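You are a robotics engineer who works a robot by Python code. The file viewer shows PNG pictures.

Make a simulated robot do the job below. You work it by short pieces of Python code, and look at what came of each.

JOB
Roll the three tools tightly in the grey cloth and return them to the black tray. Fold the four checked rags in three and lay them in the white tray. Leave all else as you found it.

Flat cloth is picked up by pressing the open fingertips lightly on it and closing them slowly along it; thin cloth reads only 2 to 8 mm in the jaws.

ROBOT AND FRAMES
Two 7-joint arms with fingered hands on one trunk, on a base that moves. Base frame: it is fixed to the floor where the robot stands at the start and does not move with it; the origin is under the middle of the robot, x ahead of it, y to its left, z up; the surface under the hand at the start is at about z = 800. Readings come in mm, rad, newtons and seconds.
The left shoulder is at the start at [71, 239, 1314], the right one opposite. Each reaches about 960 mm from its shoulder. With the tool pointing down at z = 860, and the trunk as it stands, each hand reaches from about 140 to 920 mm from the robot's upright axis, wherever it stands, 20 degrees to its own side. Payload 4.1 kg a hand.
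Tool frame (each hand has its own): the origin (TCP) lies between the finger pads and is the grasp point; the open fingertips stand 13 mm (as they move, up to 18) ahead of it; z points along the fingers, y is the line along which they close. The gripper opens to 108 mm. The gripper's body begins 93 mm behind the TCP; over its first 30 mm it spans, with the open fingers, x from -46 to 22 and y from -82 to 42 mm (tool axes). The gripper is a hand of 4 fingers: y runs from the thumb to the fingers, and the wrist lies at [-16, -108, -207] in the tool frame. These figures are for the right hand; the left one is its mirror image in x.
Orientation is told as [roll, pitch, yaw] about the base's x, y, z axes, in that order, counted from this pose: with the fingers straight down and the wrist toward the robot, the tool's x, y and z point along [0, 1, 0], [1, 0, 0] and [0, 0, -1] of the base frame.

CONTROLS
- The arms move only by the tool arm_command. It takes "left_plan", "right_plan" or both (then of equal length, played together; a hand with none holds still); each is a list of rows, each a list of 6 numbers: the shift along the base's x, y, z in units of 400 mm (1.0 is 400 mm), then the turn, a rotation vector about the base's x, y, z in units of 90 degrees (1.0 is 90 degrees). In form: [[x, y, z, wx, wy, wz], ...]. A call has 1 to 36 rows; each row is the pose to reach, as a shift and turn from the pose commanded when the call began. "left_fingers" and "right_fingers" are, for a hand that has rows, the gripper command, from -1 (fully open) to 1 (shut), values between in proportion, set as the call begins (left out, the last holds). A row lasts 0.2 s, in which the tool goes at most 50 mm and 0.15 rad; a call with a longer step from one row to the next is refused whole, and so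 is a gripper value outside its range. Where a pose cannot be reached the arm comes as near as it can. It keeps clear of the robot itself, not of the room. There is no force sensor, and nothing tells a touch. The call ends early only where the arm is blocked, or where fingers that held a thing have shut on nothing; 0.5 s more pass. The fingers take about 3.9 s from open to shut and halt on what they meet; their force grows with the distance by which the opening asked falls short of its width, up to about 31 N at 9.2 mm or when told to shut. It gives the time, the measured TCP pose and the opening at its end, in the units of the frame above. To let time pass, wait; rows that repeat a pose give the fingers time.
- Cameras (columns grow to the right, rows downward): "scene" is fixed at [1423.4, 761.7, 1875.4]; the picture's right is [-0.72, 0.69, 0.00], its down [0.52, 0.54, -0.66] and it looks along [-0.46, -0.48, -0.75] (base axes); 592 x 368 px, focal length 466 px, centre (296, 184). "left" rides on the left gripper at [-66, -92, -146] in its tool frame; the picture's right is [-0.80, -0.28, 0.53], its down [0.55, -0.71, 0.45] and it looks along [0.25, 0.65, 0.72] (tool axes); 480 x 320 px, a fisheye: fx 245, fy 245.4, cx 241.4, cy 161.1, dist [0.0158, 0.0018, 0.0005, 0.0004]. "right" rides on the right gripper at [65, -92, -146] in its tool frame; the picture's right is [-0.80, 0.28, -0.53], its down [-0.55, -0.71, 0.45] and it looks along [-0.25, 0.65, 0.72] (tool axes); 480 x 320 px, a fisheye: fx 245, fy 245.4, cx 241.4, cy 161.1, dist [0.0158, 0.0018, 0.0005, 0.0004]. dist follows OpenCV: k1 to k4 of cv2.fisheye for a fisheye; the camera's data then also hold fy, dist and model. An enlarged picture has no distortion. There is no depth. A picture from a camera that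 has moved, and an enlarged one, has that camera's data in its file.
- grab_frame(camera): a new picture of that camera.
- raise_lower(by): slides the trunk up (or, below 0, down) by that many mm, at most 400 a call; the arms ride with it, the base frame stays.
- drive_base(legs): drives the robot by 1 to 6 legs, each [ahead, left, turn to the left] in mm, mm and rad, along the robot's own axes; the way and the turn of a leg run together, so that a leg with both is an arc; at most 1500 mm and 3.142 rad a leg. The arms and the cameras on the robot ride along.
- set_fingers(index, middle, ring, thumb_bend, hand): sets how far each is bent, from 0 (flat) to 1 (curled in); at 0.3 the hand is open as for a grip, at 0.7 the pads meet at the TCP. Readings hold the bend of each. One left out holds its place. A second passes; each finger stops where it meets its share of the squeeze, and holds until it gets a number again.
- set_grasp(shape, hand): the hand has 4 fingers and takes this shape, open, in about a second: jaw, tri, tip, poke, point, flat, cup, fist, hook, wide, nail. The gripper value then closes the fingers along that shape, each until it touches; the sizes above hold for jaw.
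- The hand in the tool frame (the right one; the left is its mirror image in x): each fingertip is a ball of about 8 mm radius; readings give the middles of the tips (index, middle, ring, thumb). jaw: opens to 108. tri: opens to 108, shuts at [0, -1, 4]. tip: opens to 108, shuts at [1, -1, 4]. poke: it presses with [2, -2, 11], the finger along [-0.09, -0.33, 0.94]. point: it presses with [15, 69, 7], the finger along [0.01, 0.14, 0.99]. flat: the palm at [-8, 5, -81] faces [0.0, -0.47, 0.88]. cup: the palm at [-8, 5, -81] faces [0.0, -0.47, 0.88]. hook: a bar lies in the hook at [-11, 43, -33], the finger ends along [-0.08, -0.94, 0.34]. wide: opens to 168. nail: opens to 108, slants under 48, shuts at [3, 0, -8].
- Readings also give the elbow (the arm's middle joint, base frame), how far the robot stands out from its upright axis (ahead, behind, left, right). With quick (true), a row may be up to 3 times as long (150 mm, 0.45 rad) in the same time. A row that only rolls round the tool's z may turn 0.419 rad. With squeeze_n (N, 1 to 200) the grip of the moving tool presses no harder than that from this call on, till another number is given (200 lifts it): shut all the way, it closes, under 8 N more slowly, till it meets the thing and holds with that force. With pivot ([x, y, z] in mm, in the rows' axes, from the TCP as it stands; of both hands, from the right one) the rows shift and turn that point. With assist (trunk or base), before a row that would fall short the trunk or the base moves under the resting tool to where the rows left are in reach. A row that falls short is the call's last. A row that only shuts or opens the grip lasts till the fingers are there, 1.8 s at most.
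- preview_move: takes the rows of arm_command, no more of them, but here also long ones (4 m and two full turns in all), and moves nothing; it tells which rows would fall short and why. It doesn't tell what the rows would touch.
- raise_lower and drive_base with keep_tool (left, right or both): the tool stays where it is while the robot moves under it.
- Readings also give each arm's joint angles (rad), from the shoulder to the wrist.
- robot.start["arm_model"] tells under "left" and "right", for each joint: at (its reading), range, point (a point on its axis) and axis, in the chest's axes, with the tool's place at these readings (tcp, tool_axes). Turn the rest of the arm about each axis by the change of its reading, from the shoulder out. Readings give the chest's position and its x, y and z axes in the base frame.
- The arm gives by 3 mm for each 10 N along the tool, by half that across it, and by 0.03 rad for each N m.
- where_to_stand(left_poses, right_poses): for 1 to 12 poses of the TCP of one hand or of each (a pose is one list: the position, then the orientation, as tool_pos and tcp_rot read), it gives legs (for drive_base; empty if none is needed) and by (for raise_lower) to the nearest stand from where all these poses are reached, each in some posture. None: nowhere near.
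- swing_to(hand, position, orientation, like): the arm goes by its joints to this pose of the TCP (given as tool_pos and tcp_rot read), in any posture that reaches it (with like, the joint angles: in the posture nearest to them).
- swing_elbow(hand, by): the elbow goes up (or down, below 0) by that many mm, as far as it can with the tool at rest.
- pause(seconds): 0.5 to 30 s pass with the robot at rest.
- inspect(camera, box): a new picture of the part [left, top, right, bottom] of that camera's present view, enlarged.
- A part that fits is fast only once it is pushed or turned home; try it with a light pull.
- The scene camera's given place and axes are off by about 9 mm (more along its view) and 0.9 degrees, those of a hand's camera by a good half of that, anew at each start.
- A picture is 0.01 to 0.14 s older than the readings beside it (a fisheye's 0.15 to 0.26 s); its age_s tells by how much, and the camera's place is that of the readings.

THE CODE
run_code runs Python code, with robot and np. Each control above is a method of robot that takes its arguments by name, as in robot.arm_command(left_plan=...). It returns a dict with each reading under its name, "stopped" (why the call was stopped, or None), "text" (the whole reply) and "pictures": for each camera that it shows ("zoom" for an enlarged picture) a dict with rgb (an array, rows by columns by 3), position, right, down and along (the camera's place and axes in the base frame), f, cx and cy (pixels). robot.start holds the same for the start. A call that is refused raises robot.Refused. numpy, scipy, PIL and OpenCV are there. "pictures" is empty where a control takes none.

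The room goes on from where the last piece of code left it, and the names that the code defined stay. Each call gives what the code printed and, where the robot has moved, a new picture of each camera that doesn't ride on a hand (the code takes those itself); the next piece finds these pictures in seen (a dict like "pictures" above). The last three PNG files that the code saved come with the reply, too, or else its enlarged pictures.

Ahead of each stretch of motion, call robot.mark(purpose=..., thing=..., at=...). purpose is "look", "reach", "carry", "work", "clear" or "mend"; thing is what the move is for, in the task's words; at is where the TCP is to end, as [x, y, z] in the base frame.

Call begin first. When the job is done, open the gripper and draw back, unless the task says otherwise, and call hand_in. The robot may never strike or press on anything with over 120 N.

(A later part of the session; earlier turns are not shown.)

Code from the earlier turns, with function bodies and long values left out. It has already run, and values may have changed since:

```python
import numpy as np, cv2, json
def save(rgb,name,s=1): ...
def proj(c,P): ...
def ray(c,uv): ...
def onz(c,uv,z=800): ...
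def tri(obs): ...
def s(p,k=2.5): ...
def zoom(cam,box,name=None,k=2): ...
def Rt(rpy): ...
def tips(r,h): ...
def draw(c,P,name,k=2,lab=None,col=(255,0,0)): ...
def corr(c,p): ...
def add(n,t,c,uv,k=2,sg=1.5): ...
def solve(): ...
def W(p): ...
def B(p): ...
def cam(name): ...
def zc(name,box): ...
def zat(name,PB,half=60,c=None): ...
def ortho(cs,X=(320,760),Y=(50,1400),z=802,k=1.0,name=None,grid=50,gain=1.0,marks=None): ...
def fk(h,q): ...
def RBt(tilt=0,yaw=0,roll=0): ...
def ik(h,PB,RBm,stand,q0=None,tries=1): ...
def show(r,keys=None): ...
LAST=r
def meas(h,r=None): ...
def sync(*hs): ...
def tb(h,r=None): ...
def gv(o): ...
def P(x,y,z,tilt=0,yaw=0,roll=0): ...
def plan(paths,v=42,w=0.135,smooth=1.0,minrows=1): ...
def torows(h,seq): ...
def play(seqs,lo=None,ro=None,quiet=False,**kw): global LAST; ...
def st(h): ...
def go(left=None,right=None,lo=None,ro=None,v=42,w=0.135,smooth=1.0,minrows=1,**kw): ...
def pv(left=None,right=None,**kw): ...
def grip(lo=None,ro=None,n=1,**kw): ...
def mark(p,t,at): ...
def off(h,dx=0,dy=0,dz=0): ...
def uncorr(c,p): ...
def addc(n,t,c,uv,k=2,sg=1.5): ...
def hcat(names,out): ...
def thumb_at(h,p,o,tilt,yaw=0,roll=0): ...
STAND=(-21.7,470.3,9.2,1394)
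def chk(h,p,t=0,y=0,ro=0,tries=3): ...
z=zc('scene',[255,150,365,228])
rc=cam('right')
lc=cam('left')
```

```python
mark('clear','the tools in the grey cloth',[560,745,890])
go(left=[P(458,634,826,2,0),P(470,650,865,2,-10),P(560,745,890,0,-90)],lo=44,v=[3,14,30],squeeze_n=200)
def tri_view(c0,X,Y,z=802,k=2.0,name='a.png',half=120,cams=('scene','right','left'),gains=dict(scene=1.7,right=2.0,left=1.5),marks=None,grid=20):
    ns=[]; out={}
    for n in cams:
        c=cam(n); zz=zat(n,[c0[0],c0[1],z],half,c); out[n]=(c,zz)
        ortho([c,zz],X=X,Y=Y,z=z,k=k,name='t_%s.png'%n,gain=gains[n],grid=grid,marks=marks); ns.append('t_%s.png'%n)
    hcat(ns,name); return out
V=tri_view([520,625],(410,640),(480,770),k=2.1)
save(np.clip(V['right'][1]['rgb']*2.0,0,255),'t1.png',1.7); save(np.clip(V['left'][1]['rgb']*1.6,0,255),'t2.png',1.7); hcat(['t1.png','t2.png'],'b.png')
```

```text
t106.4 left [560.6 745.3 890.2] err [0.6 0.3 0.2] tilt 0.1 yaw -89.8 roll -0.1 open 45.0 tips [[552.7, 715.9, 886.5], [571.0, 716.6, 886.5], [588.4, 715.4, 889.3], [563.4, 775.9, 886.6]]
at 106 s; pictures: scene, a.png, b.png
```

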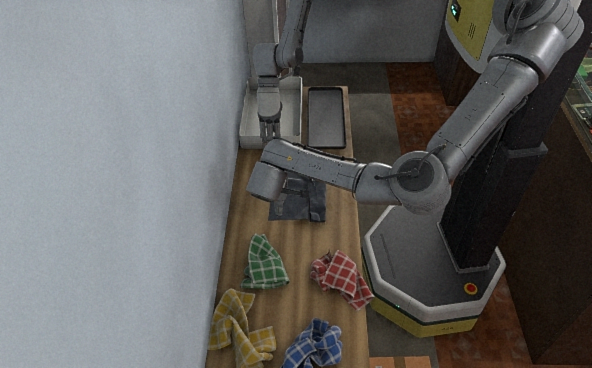

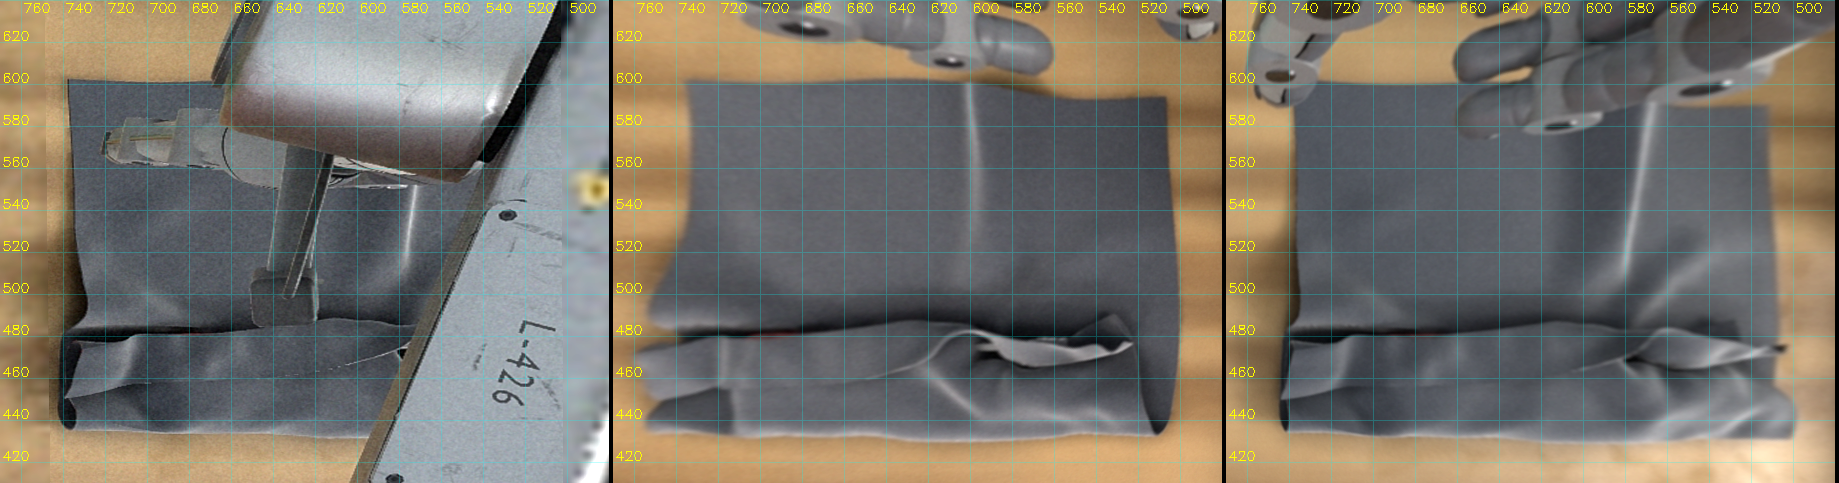

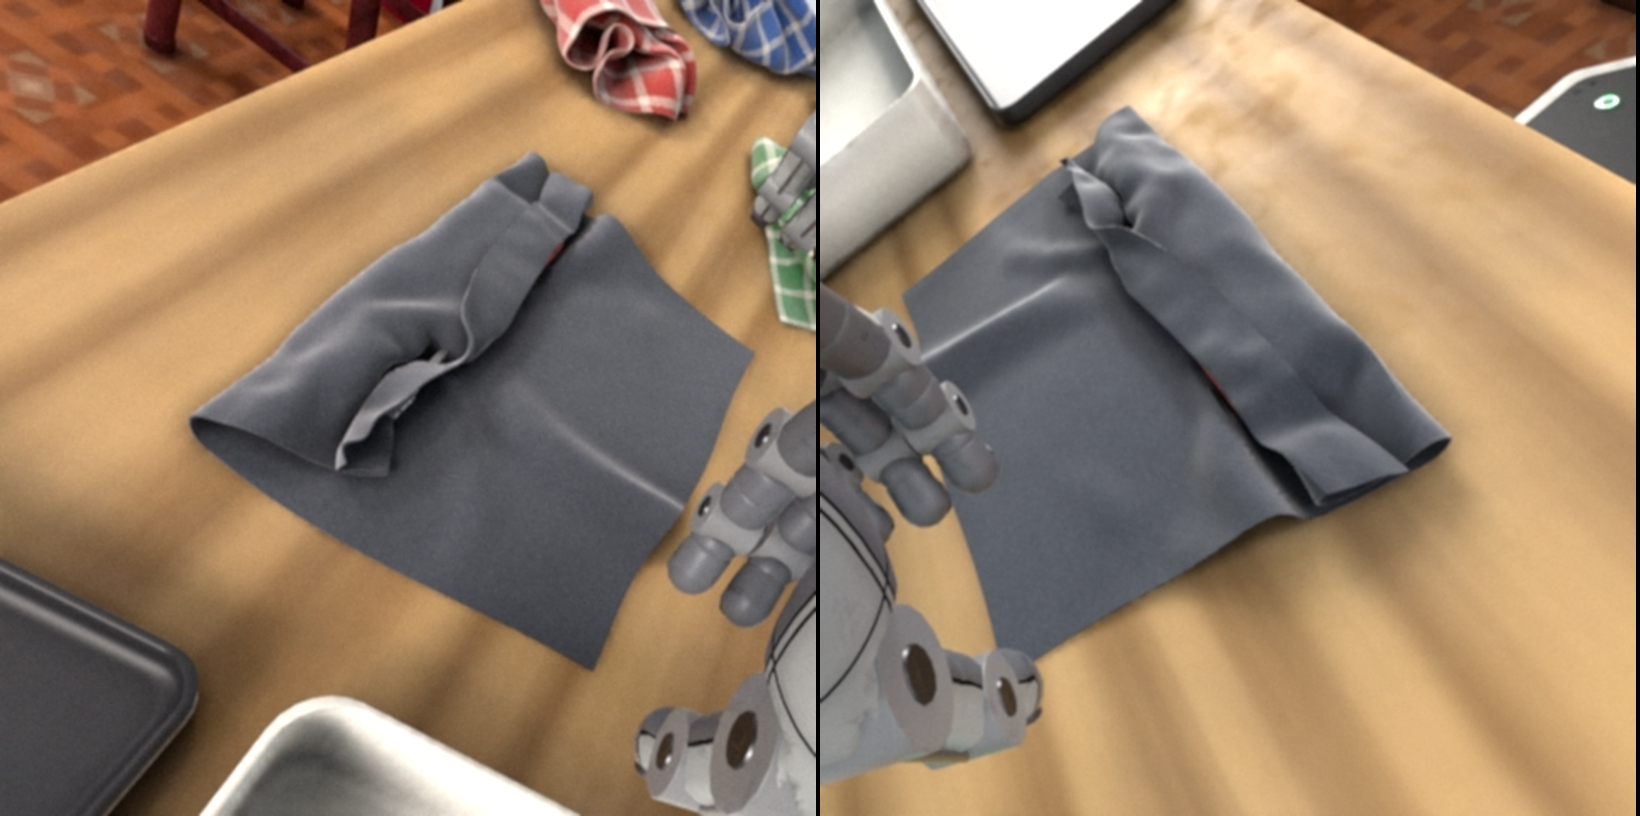

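```python
save(np.clip(zat('right',[470,565,812],45,V['right'][0])['rgb']*2.0,0,255),'t1.png',1.7); save(np.clip(zat('left',[470,565,812],45,V['left'][0])['rgb']*1.6,0,255),'t2.png',1.7); hcat(['t1.png','t2.png'],'a.png')
save(np.clip(zat('right',[470,700,812],50,V['right'][0])['rgb']*2.0,0,255),'t1.png',1.7); save(np.clip(zat('scene',[465,720,812],50,V['scene'][0])['rgb']*1.6,0,255),'t2.png',1.7); hcat(['t1.png','t2.png'],'b.png')
```

```text
at 106 s; pictures: a.png, b.png
```

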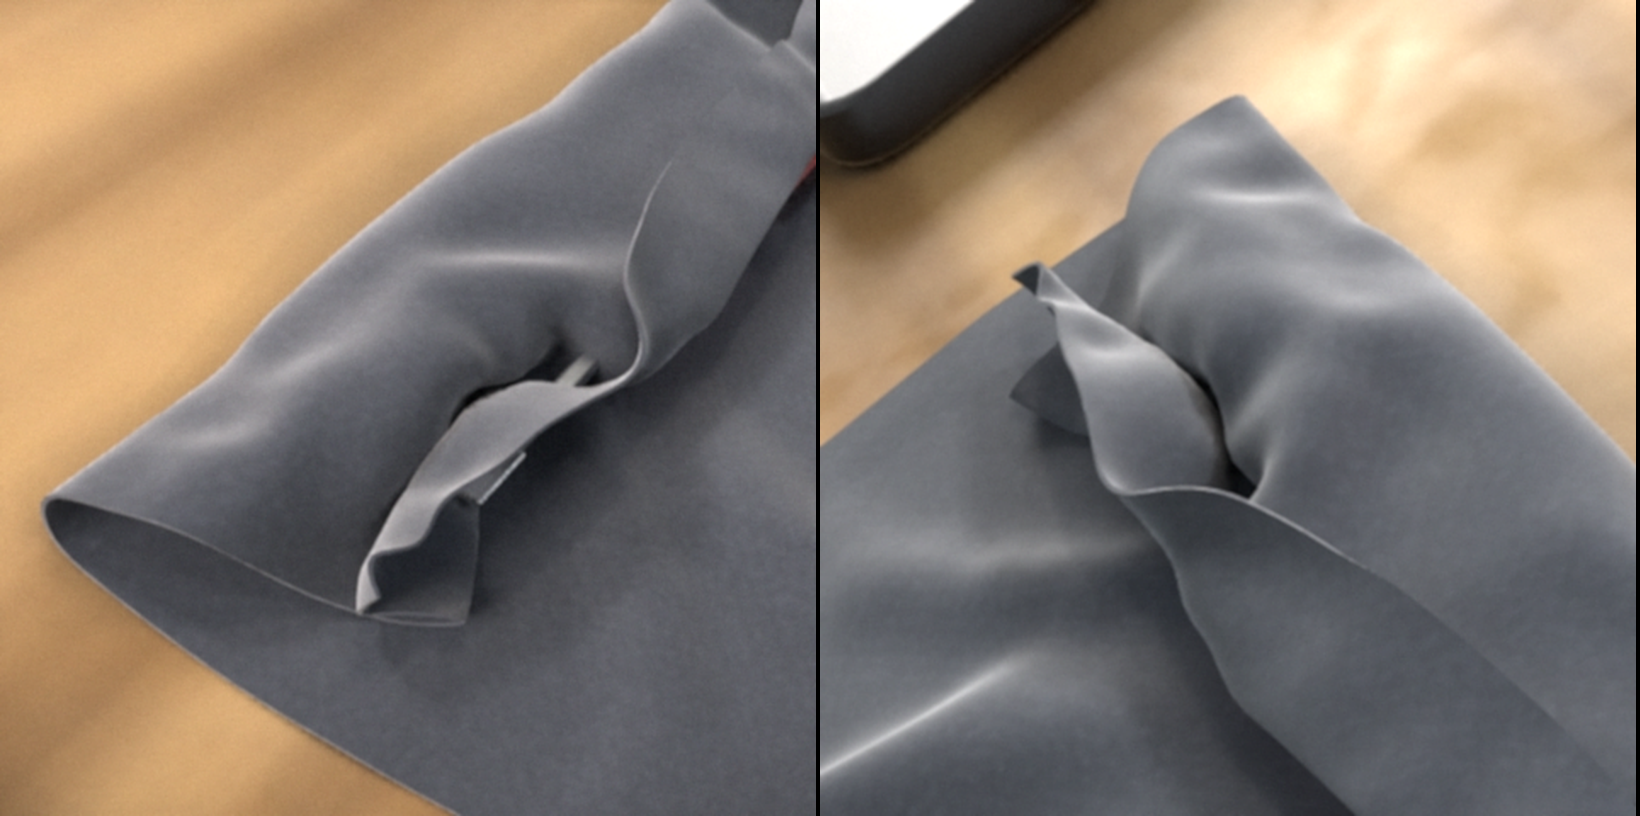

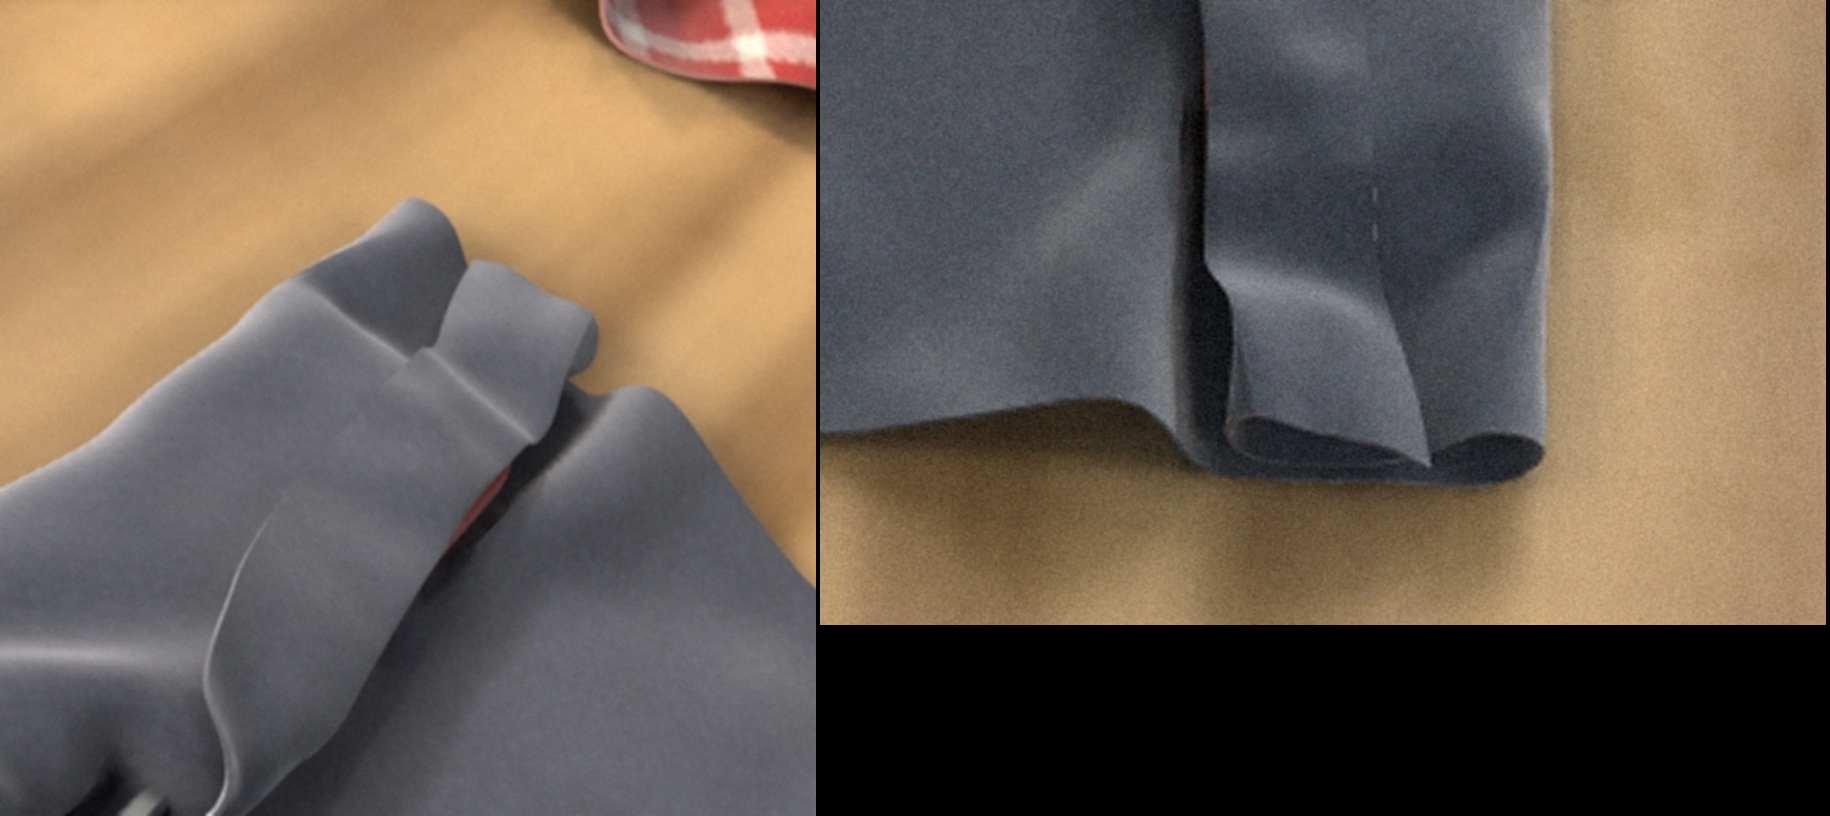

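```python
mark('reach','the grey cloth',[581.5,539,811])
go(left=[P(588,706,840,1.2,-90),P(588,704.5,818,1.2,-90),P(588,704.5,810.4,1.2,-90)],right=[P(582,536,860,1.5,90),P(581.5,539,818,1.5,90),P(581.5,539,810.4,1.5,90)],lo=35,ro=35,v=[22,16,4])
print(LAST['left_fingertips'],LAST['right_fingertips'])
mark('work','the grey cloth',[410,539,816])
grip(lo=0,ro=0,n=2,squeeze_n=16)
go(left=[P(586,705,822,1.2,-90),P(575,708,848,0,-90)],right=[P(580,538.5,822,1.5,90),P(570,535,848,0,90)],v=[6,10])
rc=cam('right'); lc=cam('left')
save(np.clip(zat('right',[560,625,830],110,rc)['rgb']*2.0,0,255),'t1.png',1.7); save(np.clip(zat('left',[560,625,830],110,lc)['rgb']*1.6,0,255),'t2.png',1.7); hcat(['t1.png','t2.png'],'a.png')
```

```text
t108.5 left [588.7 704.2 813.5] err [ 0.7 -0.3  3.1] tilt 1.1 yaw -89.9 roll 0.1 open 33.9 tips [[580.5, 680.3, 809.5], [598.4, 679.3, 810.3], [615.5, 678.7, 814.4], [590.8, 729.7, 810.1]]
t108.5 right [581.8 540.5 814. ] err [0.3 1.5 3.6] tilt 1.5 yaw 89.8 roll -0.2 open 35.4 tips [[573.4, 565.9, 810.3], [592.0, 565.3, 811.4], [610.1, 566.7, 815.7], [584.4, 515.3, 810.6]]
[[-8.2, 23.8, 4.4], [9.7, 24.9, 3.7], [26.8, 25.6, -0.4], [2.2, -25.5, 2.9]] [[8.5, 25.3, 4.3], [-10.1, 24.7, 3.3], [-28.2, 26.3, -0.9], [-2.7, -25.3, 2.8]]
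t111.2 left [589.3 705.3 813.8] err [1.3 0.8 3.4] tilt 1.0 yaw -89.9 roll 0.0 open 0.0 tips [[580.7, 705.6, 810.0], [599.1, 706.2, 810.1], [616.1, 704.6, 813.7], [588.1, 712.0, 809.4]]
t111.2 right [582.2 540.2 814.2] err [0.7 1.2 3.8] tilt 1.5 yaw 89.8 roll -0.2 open 0.0 tips [[572.5, 541.5, 810.7], [591.3, 538.7, 810.6], [610.3, 541.4, 814.1], [581.0, 535.7, 809.0]]
t113.7 left [575.4 708.4 847.8] err [ 0.4  0.4 -0.2] tilt 0.1 yaw -89.9 roll -0.0 open 0.0 tips [[567.2, 706.3, 843.9], [584.7, 706.0, 842.5], [602.0, 703.5, 847.0], [573.6, 717.5, 843.2]]
t113.7 right [569.9 535.8 848.4] err [-0.1  0.8  0.4] tilt 0.3 yaw 89.8 roll 0.0 open 0.0 tips [[560.9, 540.4, 843.0], [580.6, 538.8, 844.4], [597.5, 539.8, 848.7], [568.9, 529.9, 845.4]]
at 114 s; pictures: scene, a.png
```

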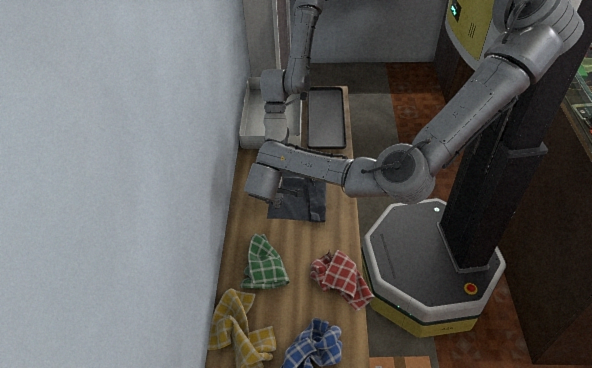

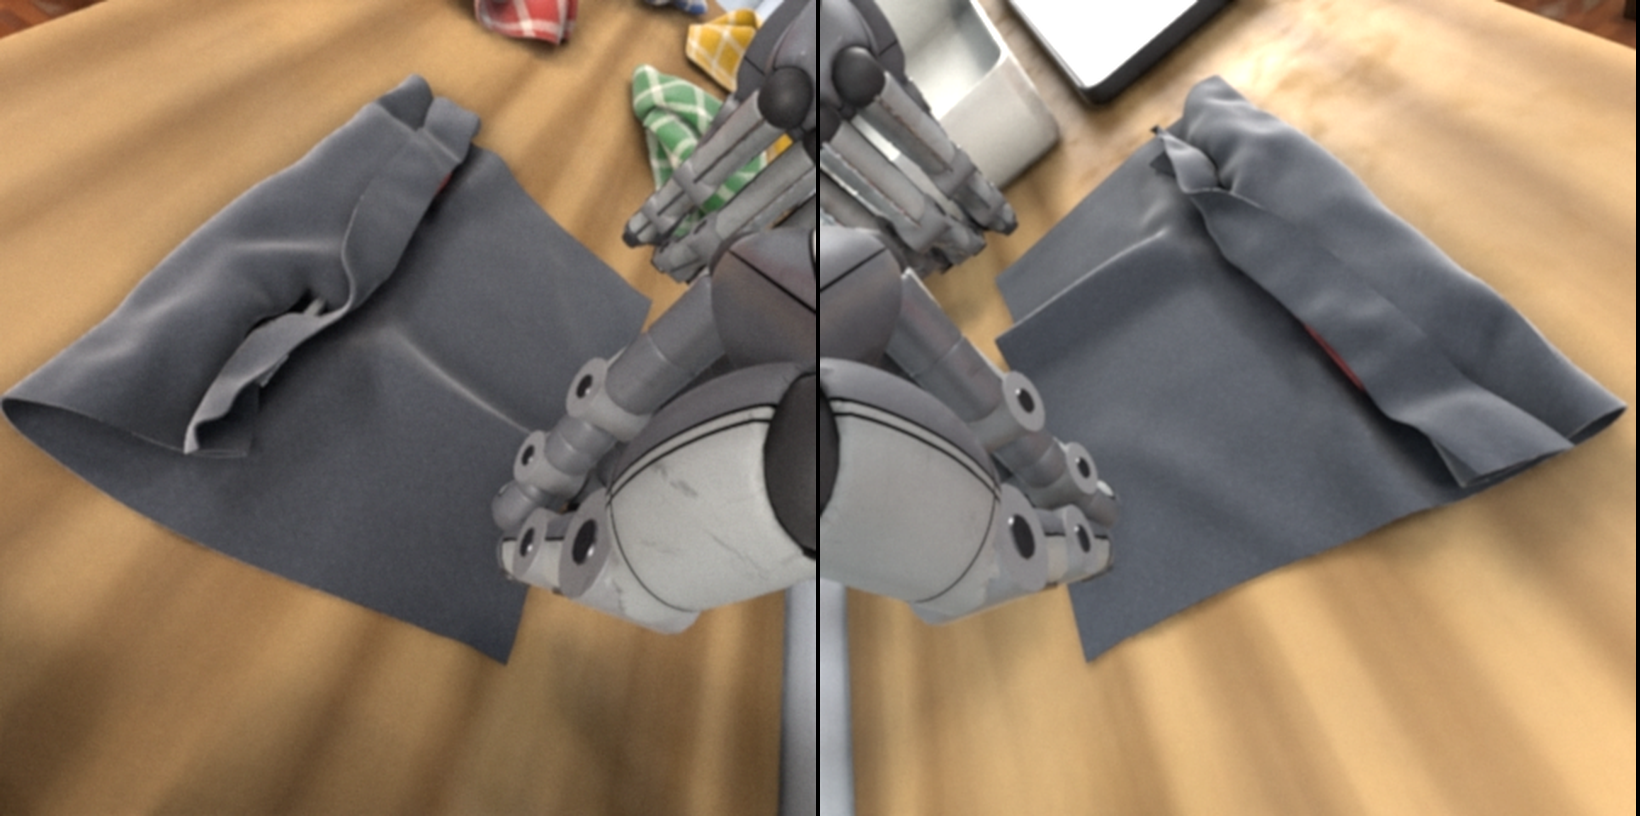

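```python
zR=zat('right',[560,625,830],110,rc); zL=zat('left',[560,625,830],110,lc)
print('right corner',B(onz(zR,np.array([507,664])/1.7,801.3)),'left corner',B(onz(zL,np.array([1088-820,662])/1.7,801.3)),B(onz(zR,np.array([650,302])/1.7,801.3)),B(onz(zL,np.array([996-820,286])/1.7,801.3)))
V=tri_view([540,625],(410,640),(480,770),k=2.1)
```

```text
right corner [593.83 514.53 801.3 ] left corner [605.98 729.71 801.3 ] [604.69 727.09 801.3 ] [593.39 521.36 801.3 ]
at 117 s; pictures: a.png
```

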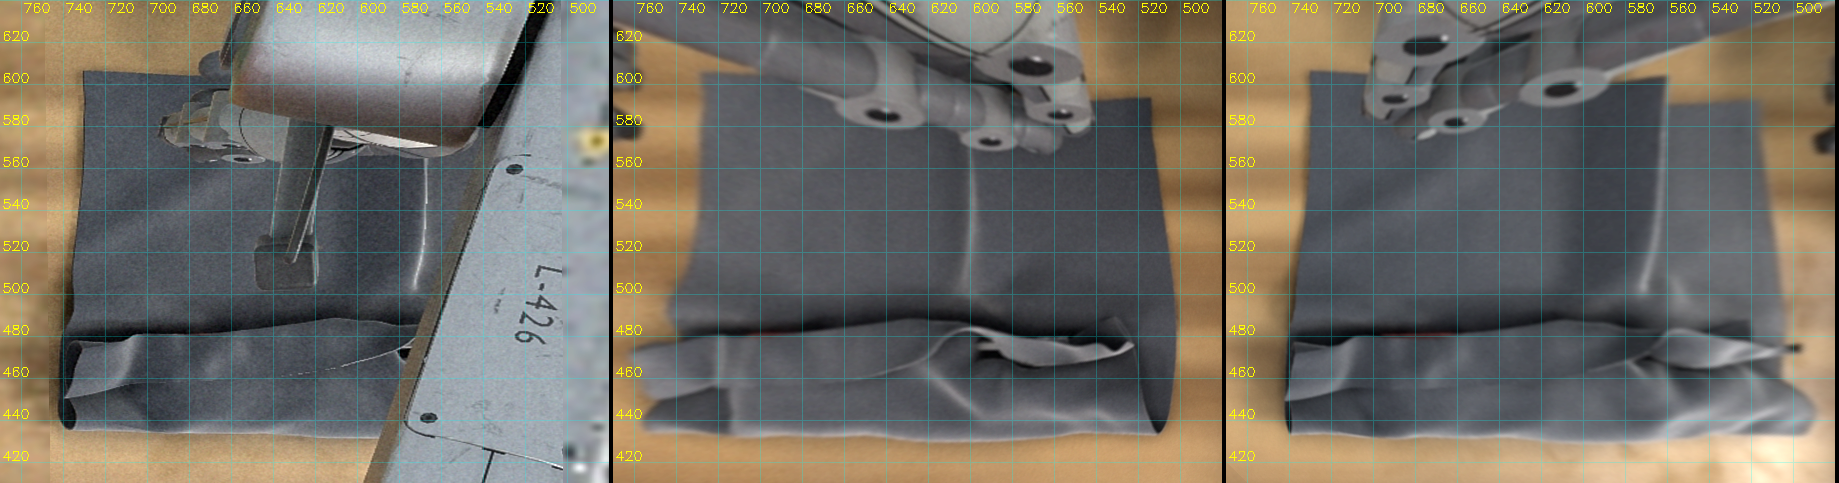

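```python
mark('mend','the grey cloth',[580,566,811])
go(left=[P(591,693.5,830,1.2,-90),P(591,693.5,817,1.2,-90),P(591,693.5,810,1.2,-90)],right=[P(579.5,549.5,830,1.3,90),P(579.5,549.5,817,1.3,90),P(579.5,549.5,810.3,1.3,90)],lo=45,ro=45,v=[4,6,4],minrows=11,squeeze_n=200)
rc=cam('right'); lc=cam('left')
save(np.clip(zat('right',[580,545,808],45,rc)['rgb']*2.0,0,255),'t1.png',1.7); save(np.clip(zat('left',[590,700,808],45,lc)['rgb']*1.6,0,255),'t2.png',1.7); hcat(['t1.png','t2.png'],'a.png')
go(left=[P(591,676.5,810,1.2,-90)],right=[P(579.5,566.5,810.3,1.3,90)],lo=0,ro=0,v=2.2,smooth=0.3,squeeze_n=16)
grip(lo=0,ro=0)
rc=cam('right'); lc=cam('left')
save(np.clip(zat('right',[580,560,808],45,rc)['rgb']*2.0,0,255),'t1.png',1.7); save(np.clip(zat('left',[590,685,808],45,lc)['rgb']*1.6,0,255),'t2.png',1.7); hcat(['t1.png','t2.png'],'b.png')
```

```text
t120.5 left [591.7 693.7 813.1] err [0.7 0.2 3.1] tilt 1.0 yaw -89.9 roll 0.0 open 46.5 tips [[583.6, 663.3, 809.8], [601.9, 663.1, 808.9], [618.3, 663.9, 813.7], [594.7, 726.7, 808.8]]
t120.5 right [579.5 550.4 814.1] err [0.  0.9 3.8] tilt 0.9 yaw 89.8 roll -0.2 open 45.0 tips [[570.9, 580.8, 810.3], [589.0, 580.4, 810.5], [607.5, 580.8, 814.6], [582.2, 519.6, 810.1]]
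t122.8 left [592.6 677.8 814.6] err [1.6 1.3 4.6] tilt 0.7 yaw -89.9 roll -0.0 open 0.0 tips [[583.8, 677.6, 810.7], [601.8, 677.1, 810.0], [619.6, 676.9, 814.5], [592.8, 693.5, 809.4]]
t122.8 right [580.2 566.2 815.2] err [ 0.7 -0.3  4.9] tilt 0.9 yaw 89.8 roll -0.2 open 0.0 tips [[570.5, 568.5, 811.1], [589.0, 567.0, 810.3], [607.7, 566.4, 814.8], [579.7, 552.0, 810.3]]
t123.5 left [592.4 677.3 814.2] err [1.4 0.8 4.2] tilt 0.9 yaw -89.9 roll -0.1 open 0.0 tips [[581.4, 675.8, 810.1], [602.0, 676.8, 810.9], [619.4, 676.4, 814.1], [591.8, 688.0, 809.0]]
t123.5 right [579.9 566.6 814.4] err [0.4 0.1 4.1] tilt 1.1 yaw 89.8 roll -0.1 open 0.0 tips [[575.9, 569.4, 809.6], [591.5, 565.6, 810.5], [607.4, 566.8, 814.0], [579.6, 556.0, 809.9]]
at 124 s; pictures: scene, a.png, b.png
```

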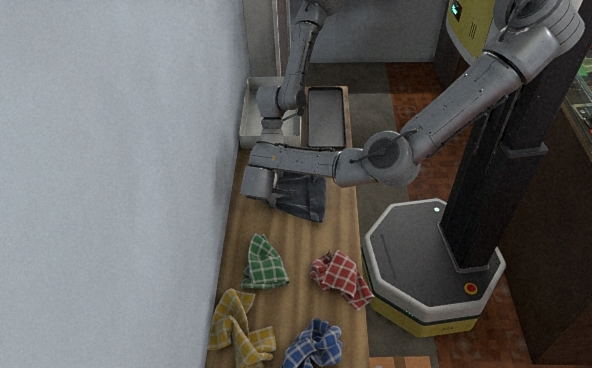

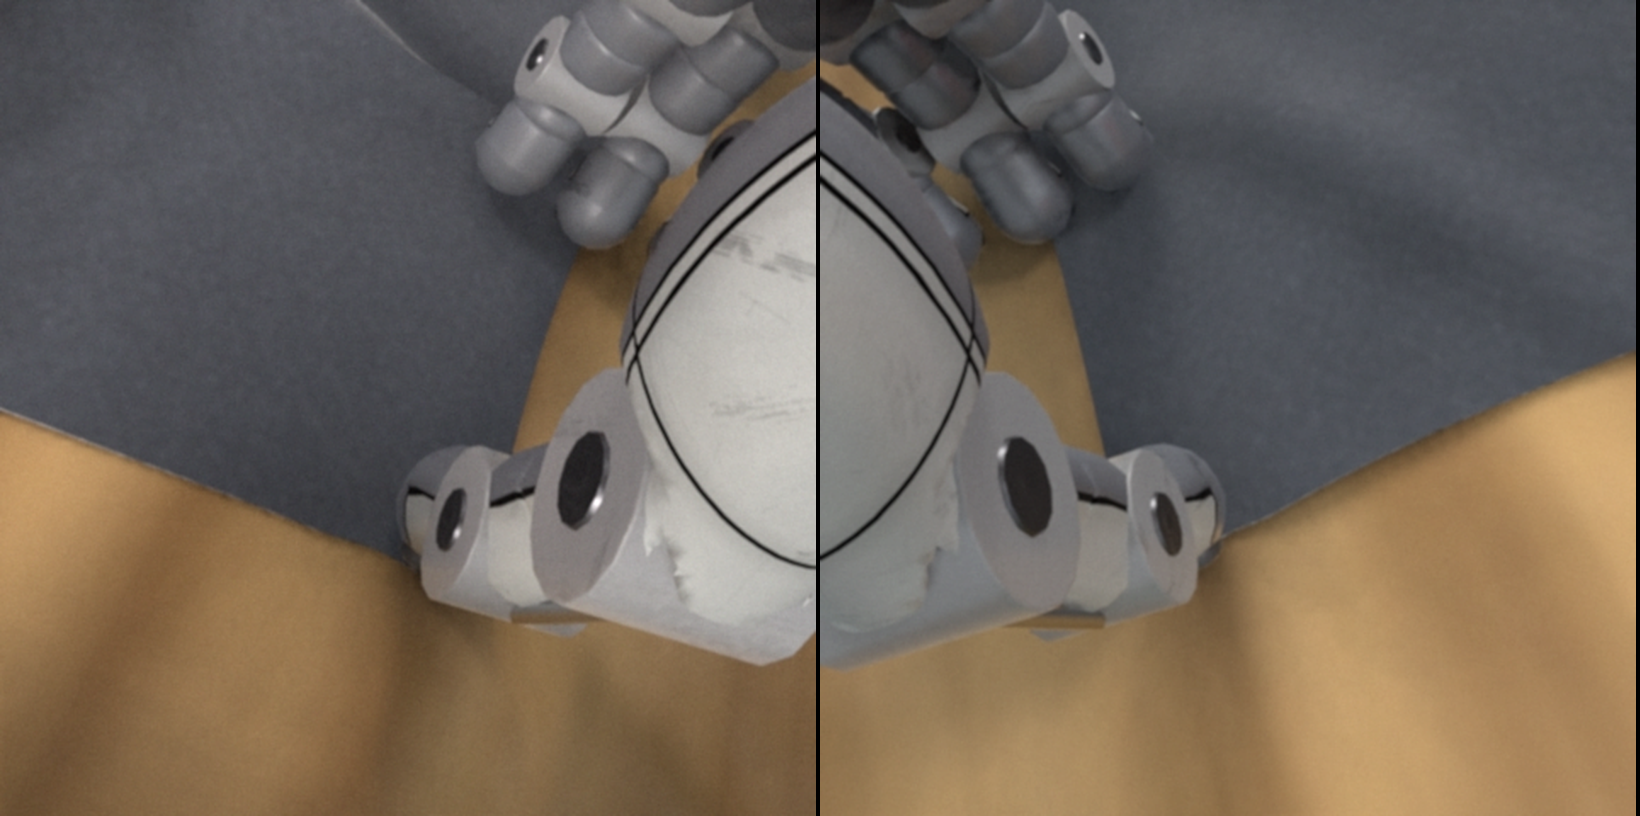

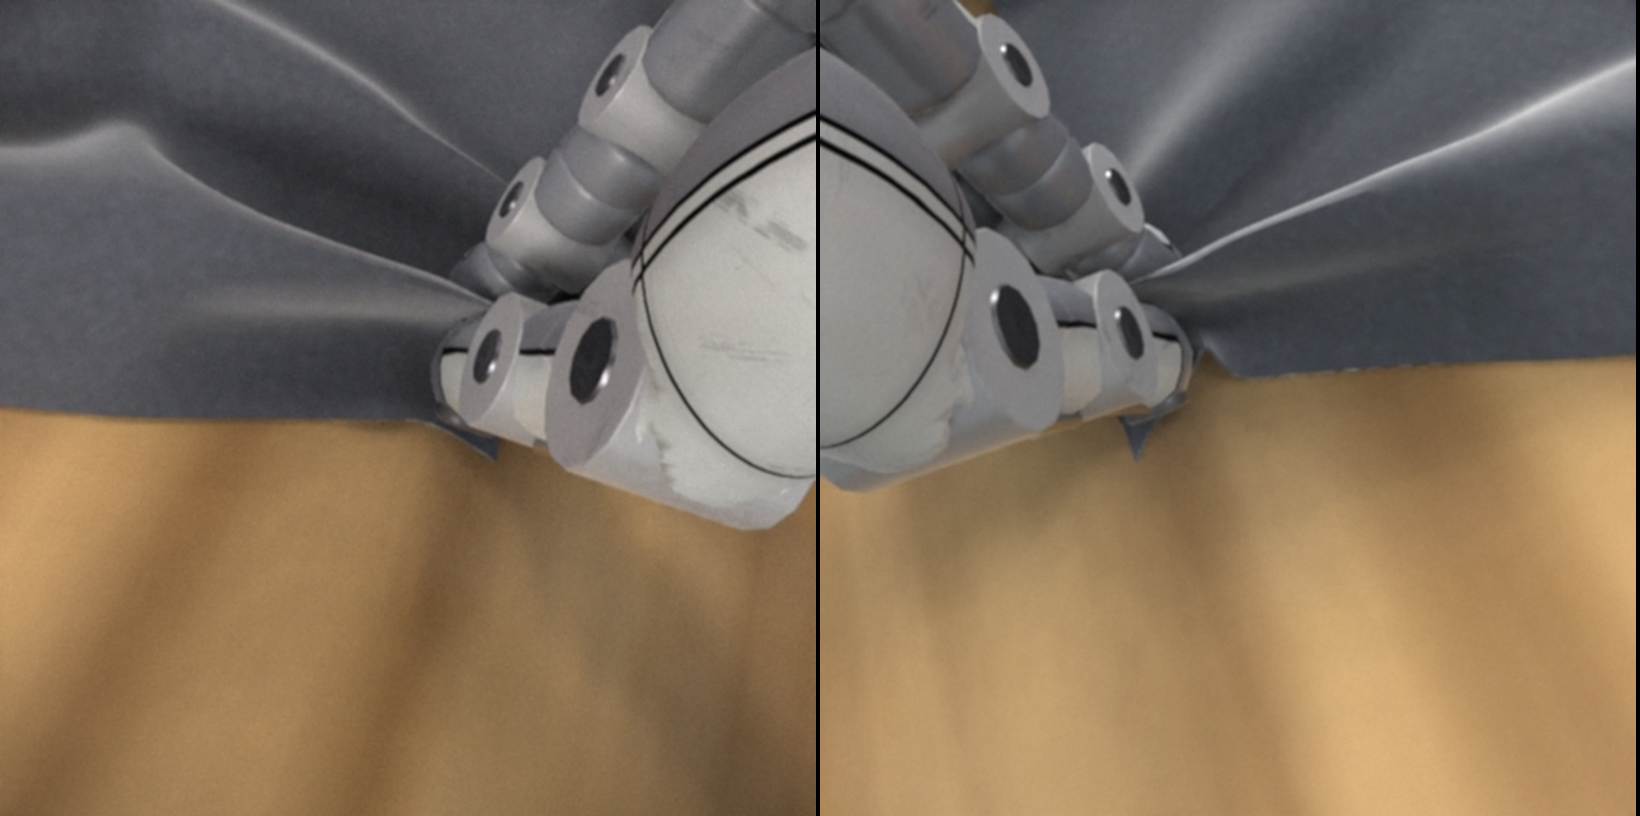

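```python
mark('work','the grey cloth',[392,558,824])
go(left=[P(590,678,822,1,-90),P(565,684,858,0,-90,8),P(500,686,893,0,-90,22)],right=[P(579,566,822,1,90),P(558,560,858,0,90,-8),P(495,558,893,0,90,-22)],v=[6,14,18])
rc=cam('right'); lc=cam('left')
save(np.clip(zat('right',[490,625,840],110,rc)['rgb']*2.0,0,255),'t1.png',1.7); save(np.clip(zat('left',[490,625,840],110,lc)['rgb']*1.6,0,255),'t2.png',1.7); hcat(['t1.png','t2.png'],'a.png')
save(np.clip(zc('scene',[255,130,365,228])['rgb']*1.5,0,255),'b.png',2)
```

```text
t127.1 left [500.2 686.3 893.2] err [0.2 0.3 0.2] tilt 0.1 yaw -89.7 roll 21.8 open 0.0 tips [[500.2, 681.1, 887.6], [511.6, 686.1, 893.7], [525.3, 685.6, 903.1], [500.6, 696.1, 887.8]]
t127.1 right [494.3 558.8 893.6] err [-0.7  0.8  0.6] tilt -0.0 yaw 89.7 roll -21.8 open 0.0 tips [[492.4, 561.5, 887.7], [506.6, 557.8, 894.3], [520.1, 559.0, 903.3], [495.6, 548.1, 889.5]]
at 129 s; pictures: scene, a.png, b.png
```

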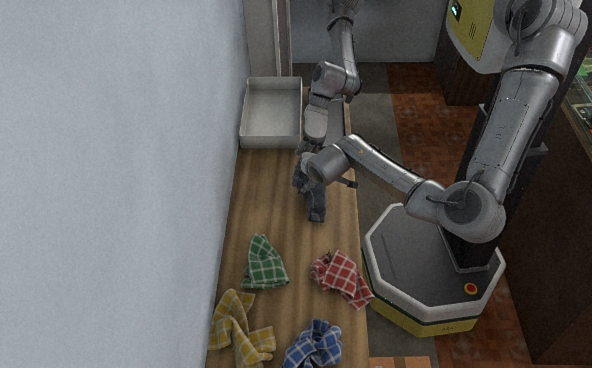

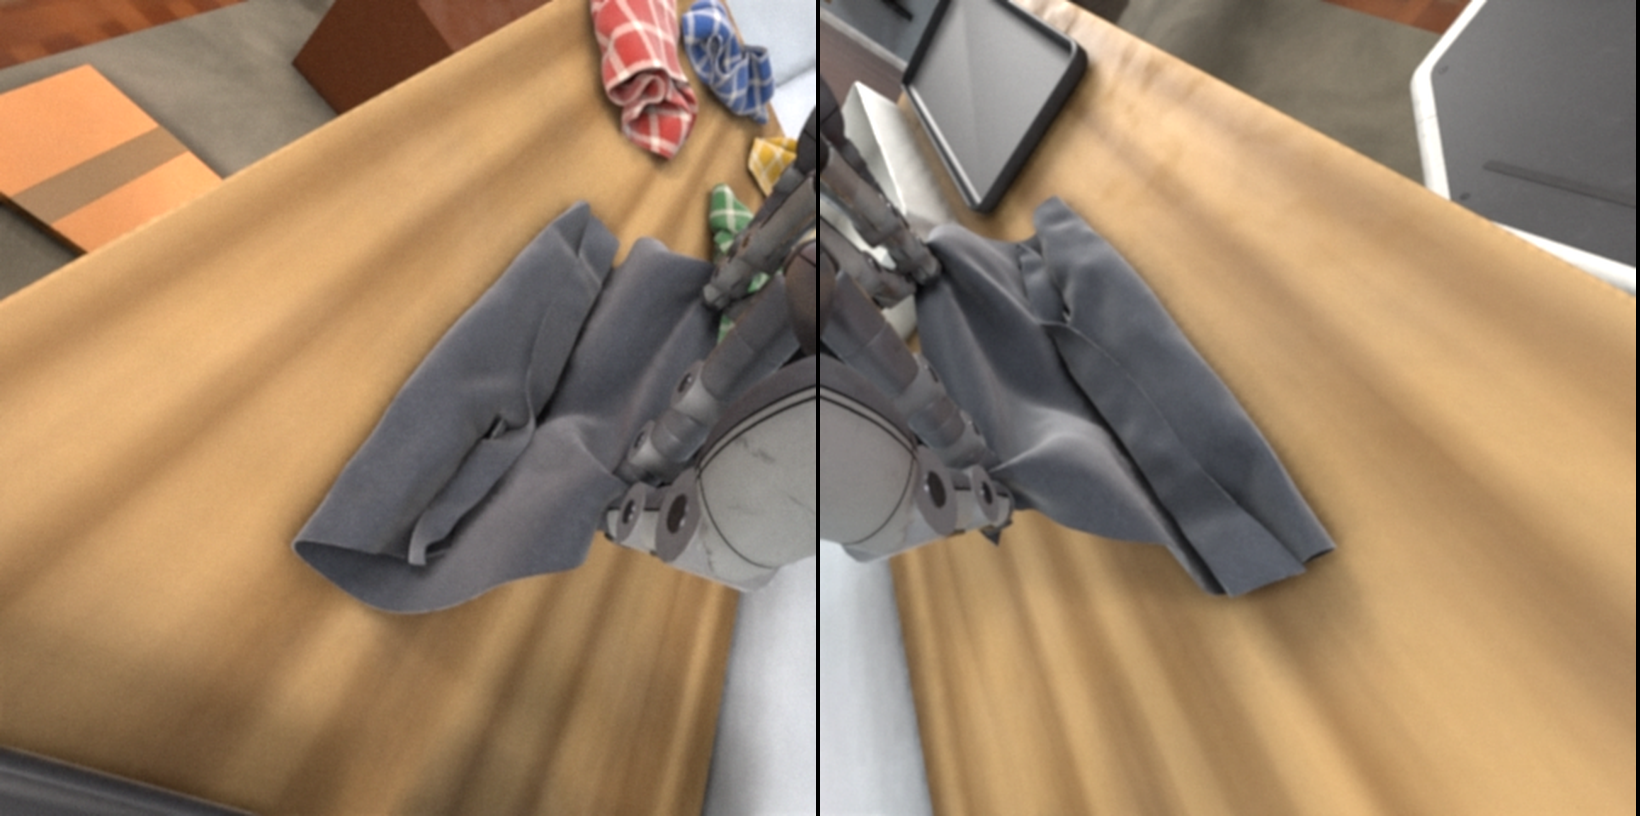

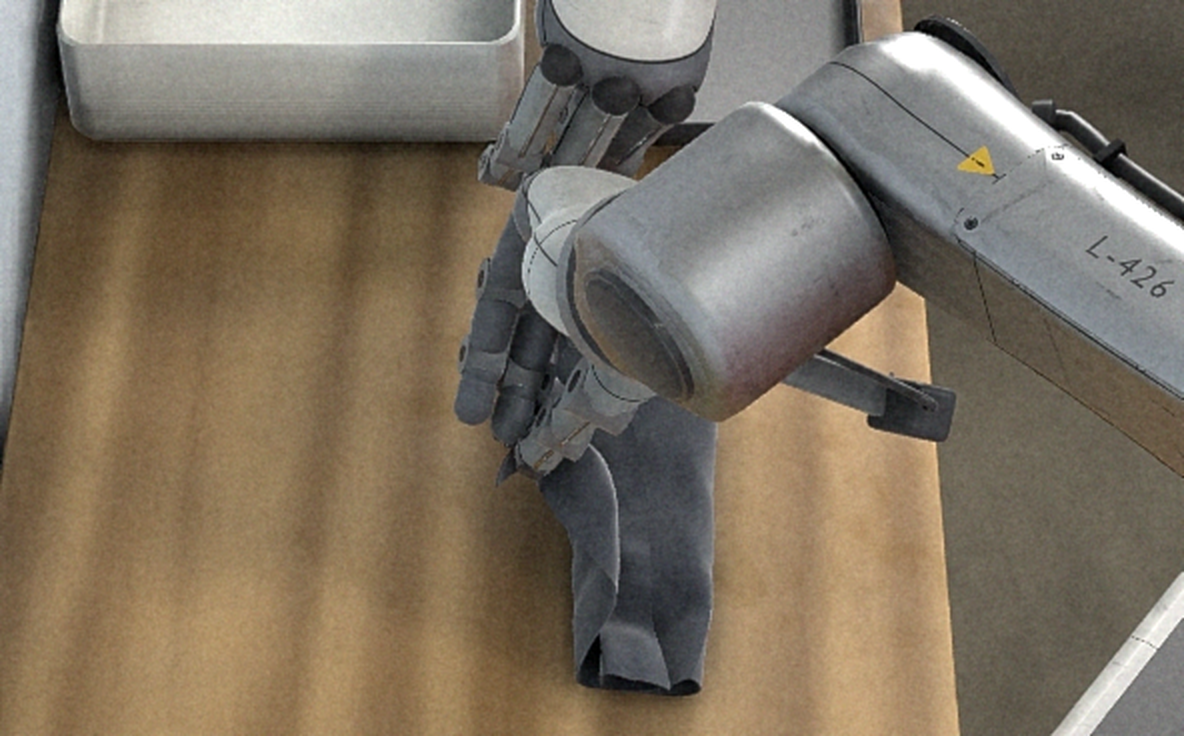

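```python
go(left=[P(450,688,880,0,-90,32),P(412,688,850,0,-90,42),P(393,688,824,0,-90,45)],right=[P(447,556,880,0,90,-32),P(410,556,850,0,90,-42),P(391,556,824,0,90,-45)],v=[18,16,10])
rc=cam('right'); lc=cam('left')
save(np.clip(zat('right',[430,625,815],100,rc)['rgb']*2.0,0,255),'t1.png',1.7); save(np.clip(zat('left',[430,625,815],100,lc)['rgb']*1.6,0,255),'t2.png',1.7); hcat(['t1.png','t2.png'],'a.png')
save(np.clip(zc('scene',[280,150,380,228])['rgb']*1.5,0,255),'b.png',2)
```

```text
t132.9 left [392.9 688.3 824.4] err [-0.1  0.3  0.4] tilt -0.0 yaw -90.1 roll 44.9 open 0.0 tips [[395.0, 683.1, 819.2], [405.2, 687.8, 829.0], [412.1, 687.4, 843.4], [395.4, 698.1, 819.6]]
t132.9 right [389.2 558.  824.5] err [-1.8  2.   0.5] tilt 0.2 yaw 90.1 roll -45.0 open 0.0 tips [[389.8, 560.8, 818.3], [399.7, 557.3, 829.5], [409.0, 558.3, 843.6], [391.9, 547.5, 820.9]]
at 133 s; pictures: scene, a.png, b.png
```

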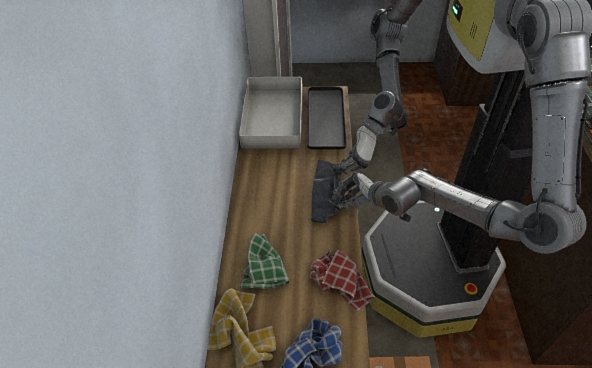

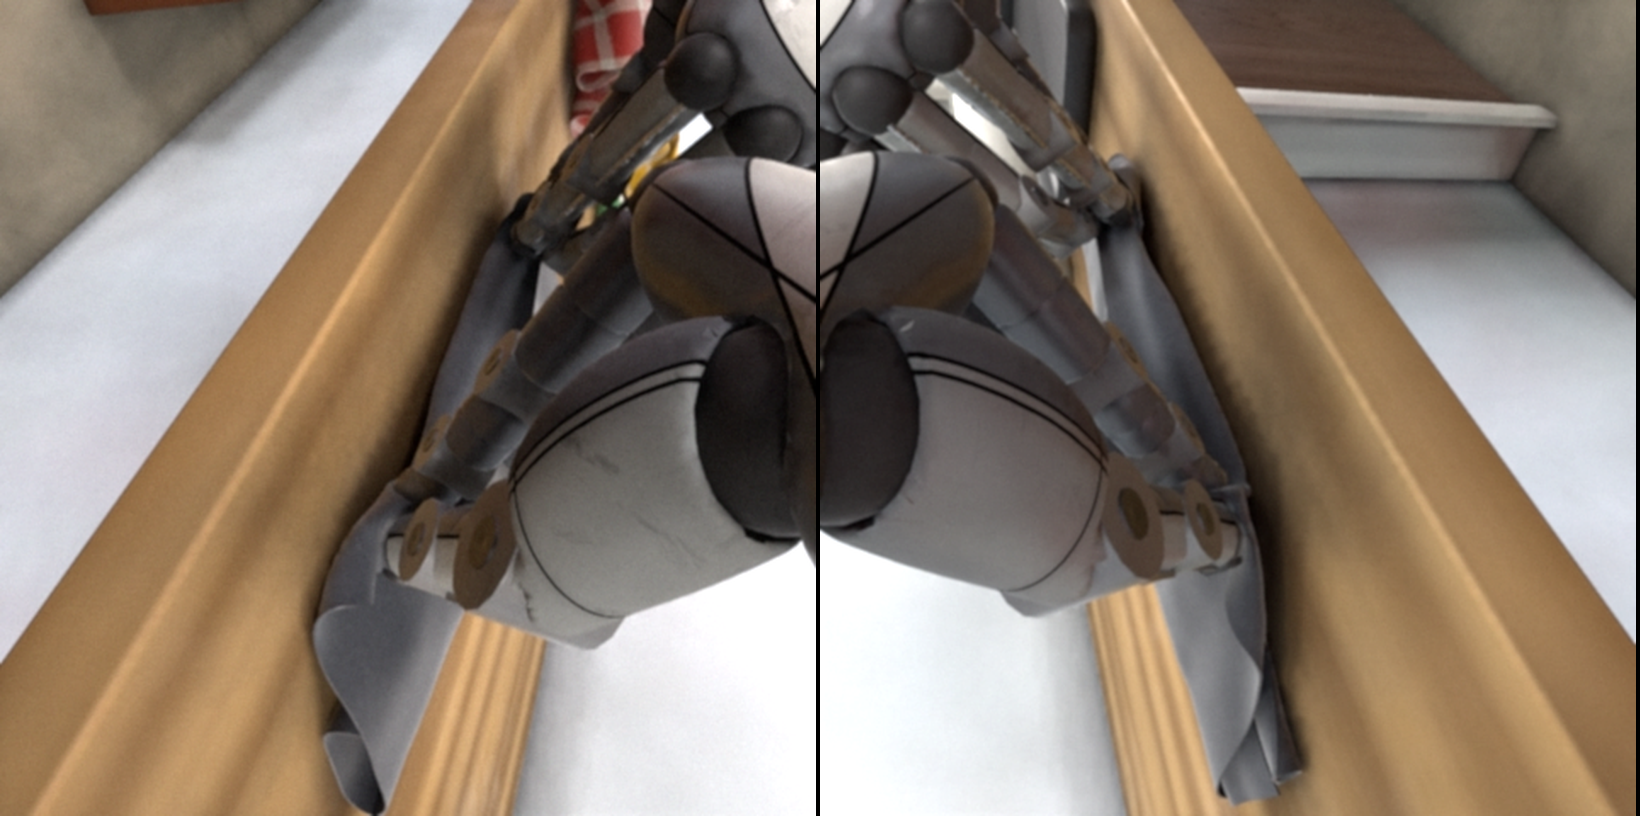

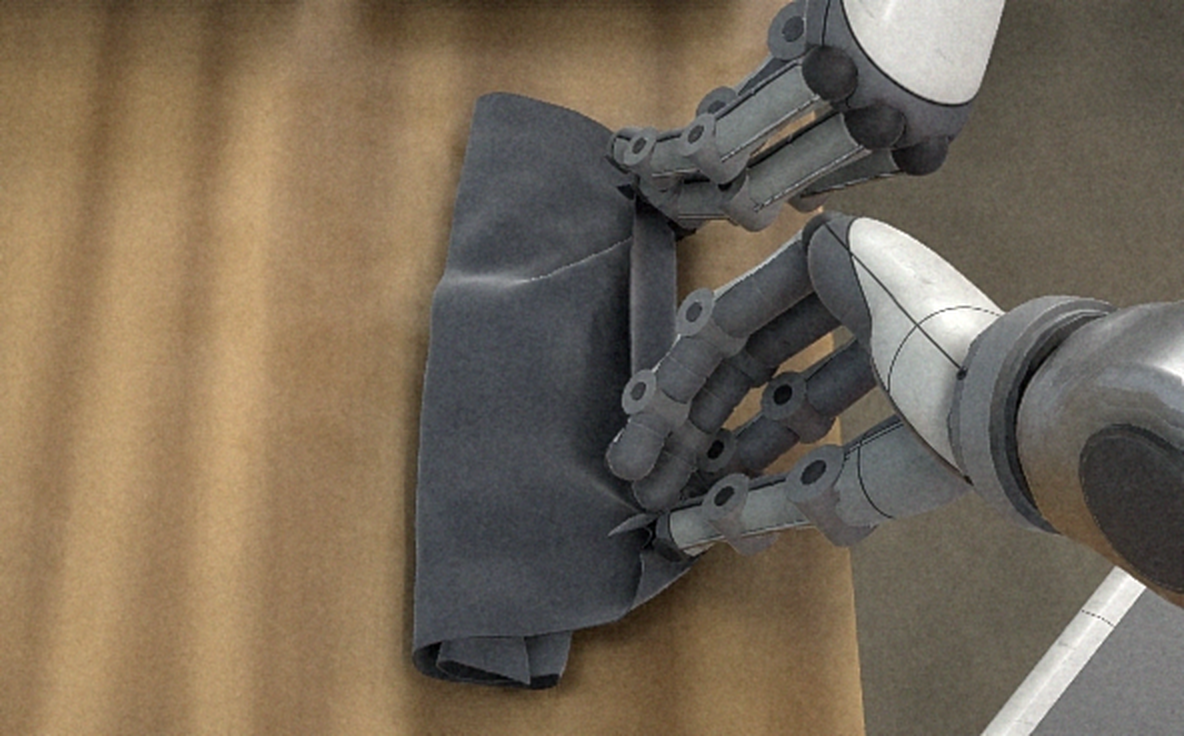

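```python
mark('clear','the grey cloth',[372,530,880])
go(left=[P(390,688,820,0,-90,45)],right=[P(389,555,820.5,0,90,-45)],v=3)
grip(lo=36,ro=36,squeeze_n=200)
go(left=[P(360,690,819.5,0,-90,45),P(355,700,840,0,-88,40),P(400,790,900,0,-70,10)],right=[P(359,553,820,0,90,-45),P(355,545,840,0,85,-40),P(400,520,890,0,50,-10)],v=[8,12,30])
V=tri_view([440,625],(340,520),(480,770),k=2.1,z=808)
save(np.clip(V['scene'][1]['rgb']*1.6,0,255),'b.png',2)
save(np.clip(V['right'][1]['rgb']*2.0,0,255),'t1.png',1.7); save(np.clip(V['left'][1]['rgb']*1.6,0,255),'t2.png',1.7); hcat(['t1.png','t2.png'],'c.png')
```

```text
t134.1 left [389.5 687.9 820.4] err [-0.5 -0.1  0.4] tilt -0.0 yaw -90.1 roll 44.9 open 0.0 tips [[391.7, 682.7, 815.2], [401.9, 687.4, 825.0], [408.7, 687.0, 839.4], [392.1, 697.7, 815.6]]
t134.1 right [387.2 556.6 821.7] err [-1.8  1.6  1.2] tilt 0.2 yaw 90.1 roll -45.0 open 0.0 tips [[387.8, 559.4, 815.5], [397.8, 555.9, 826.7], [407.0, 556.9, 840.8], [389.9, 546.1, 818.1]]
t135.9 left [389.8 688.4 820.2] err [-0.2  0.4  0.2] tilt -0.0 yaw -90.0 roll 44.8 open 36.3 tips [[387.3, 664.0, 811.9], [399.6, 662.5, 824.8], [409.6, 661.8, 839.6], [393.2, 715.0, 819.9]]
t135.9 right [388.8 555.6 821.2] err [-0.2  0.6  0.7] tilt 0.2 yaw 90.0 roll -44.9 open 35.4 tips [[385.7, 581.5, 812.7], [399.0, 581.6, 825.0], [409.9, 582.1, 840.1], [392.6, 529.1, 820.0]]
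t139.7 left [400.  790.3 899.9] err [ 0.   0.3 -0.1] tilt 0.1 yaw -69.7 roll 9.8 open 36.3 tips [[402.1, 765.1, 894.6], [419.0, 769.7, 898.1], [434.9, 774.9, 904.6], [393.2, 816.2, 897.7]]
t139.7 right [399.8 520.3 890.8] err [-0.2  0.3  0.8] tilt -0.1 yaw 49.7 roll -10.3 open 35.4 tips [[410.7, 545.4, 885.4], [424.6, 533.4, 888.1], [438.4, 522.5, 894.3], [384.6, 498.5, 887.7]]
at 140 s; pictures: scene, a.png, b.png, c.png
```

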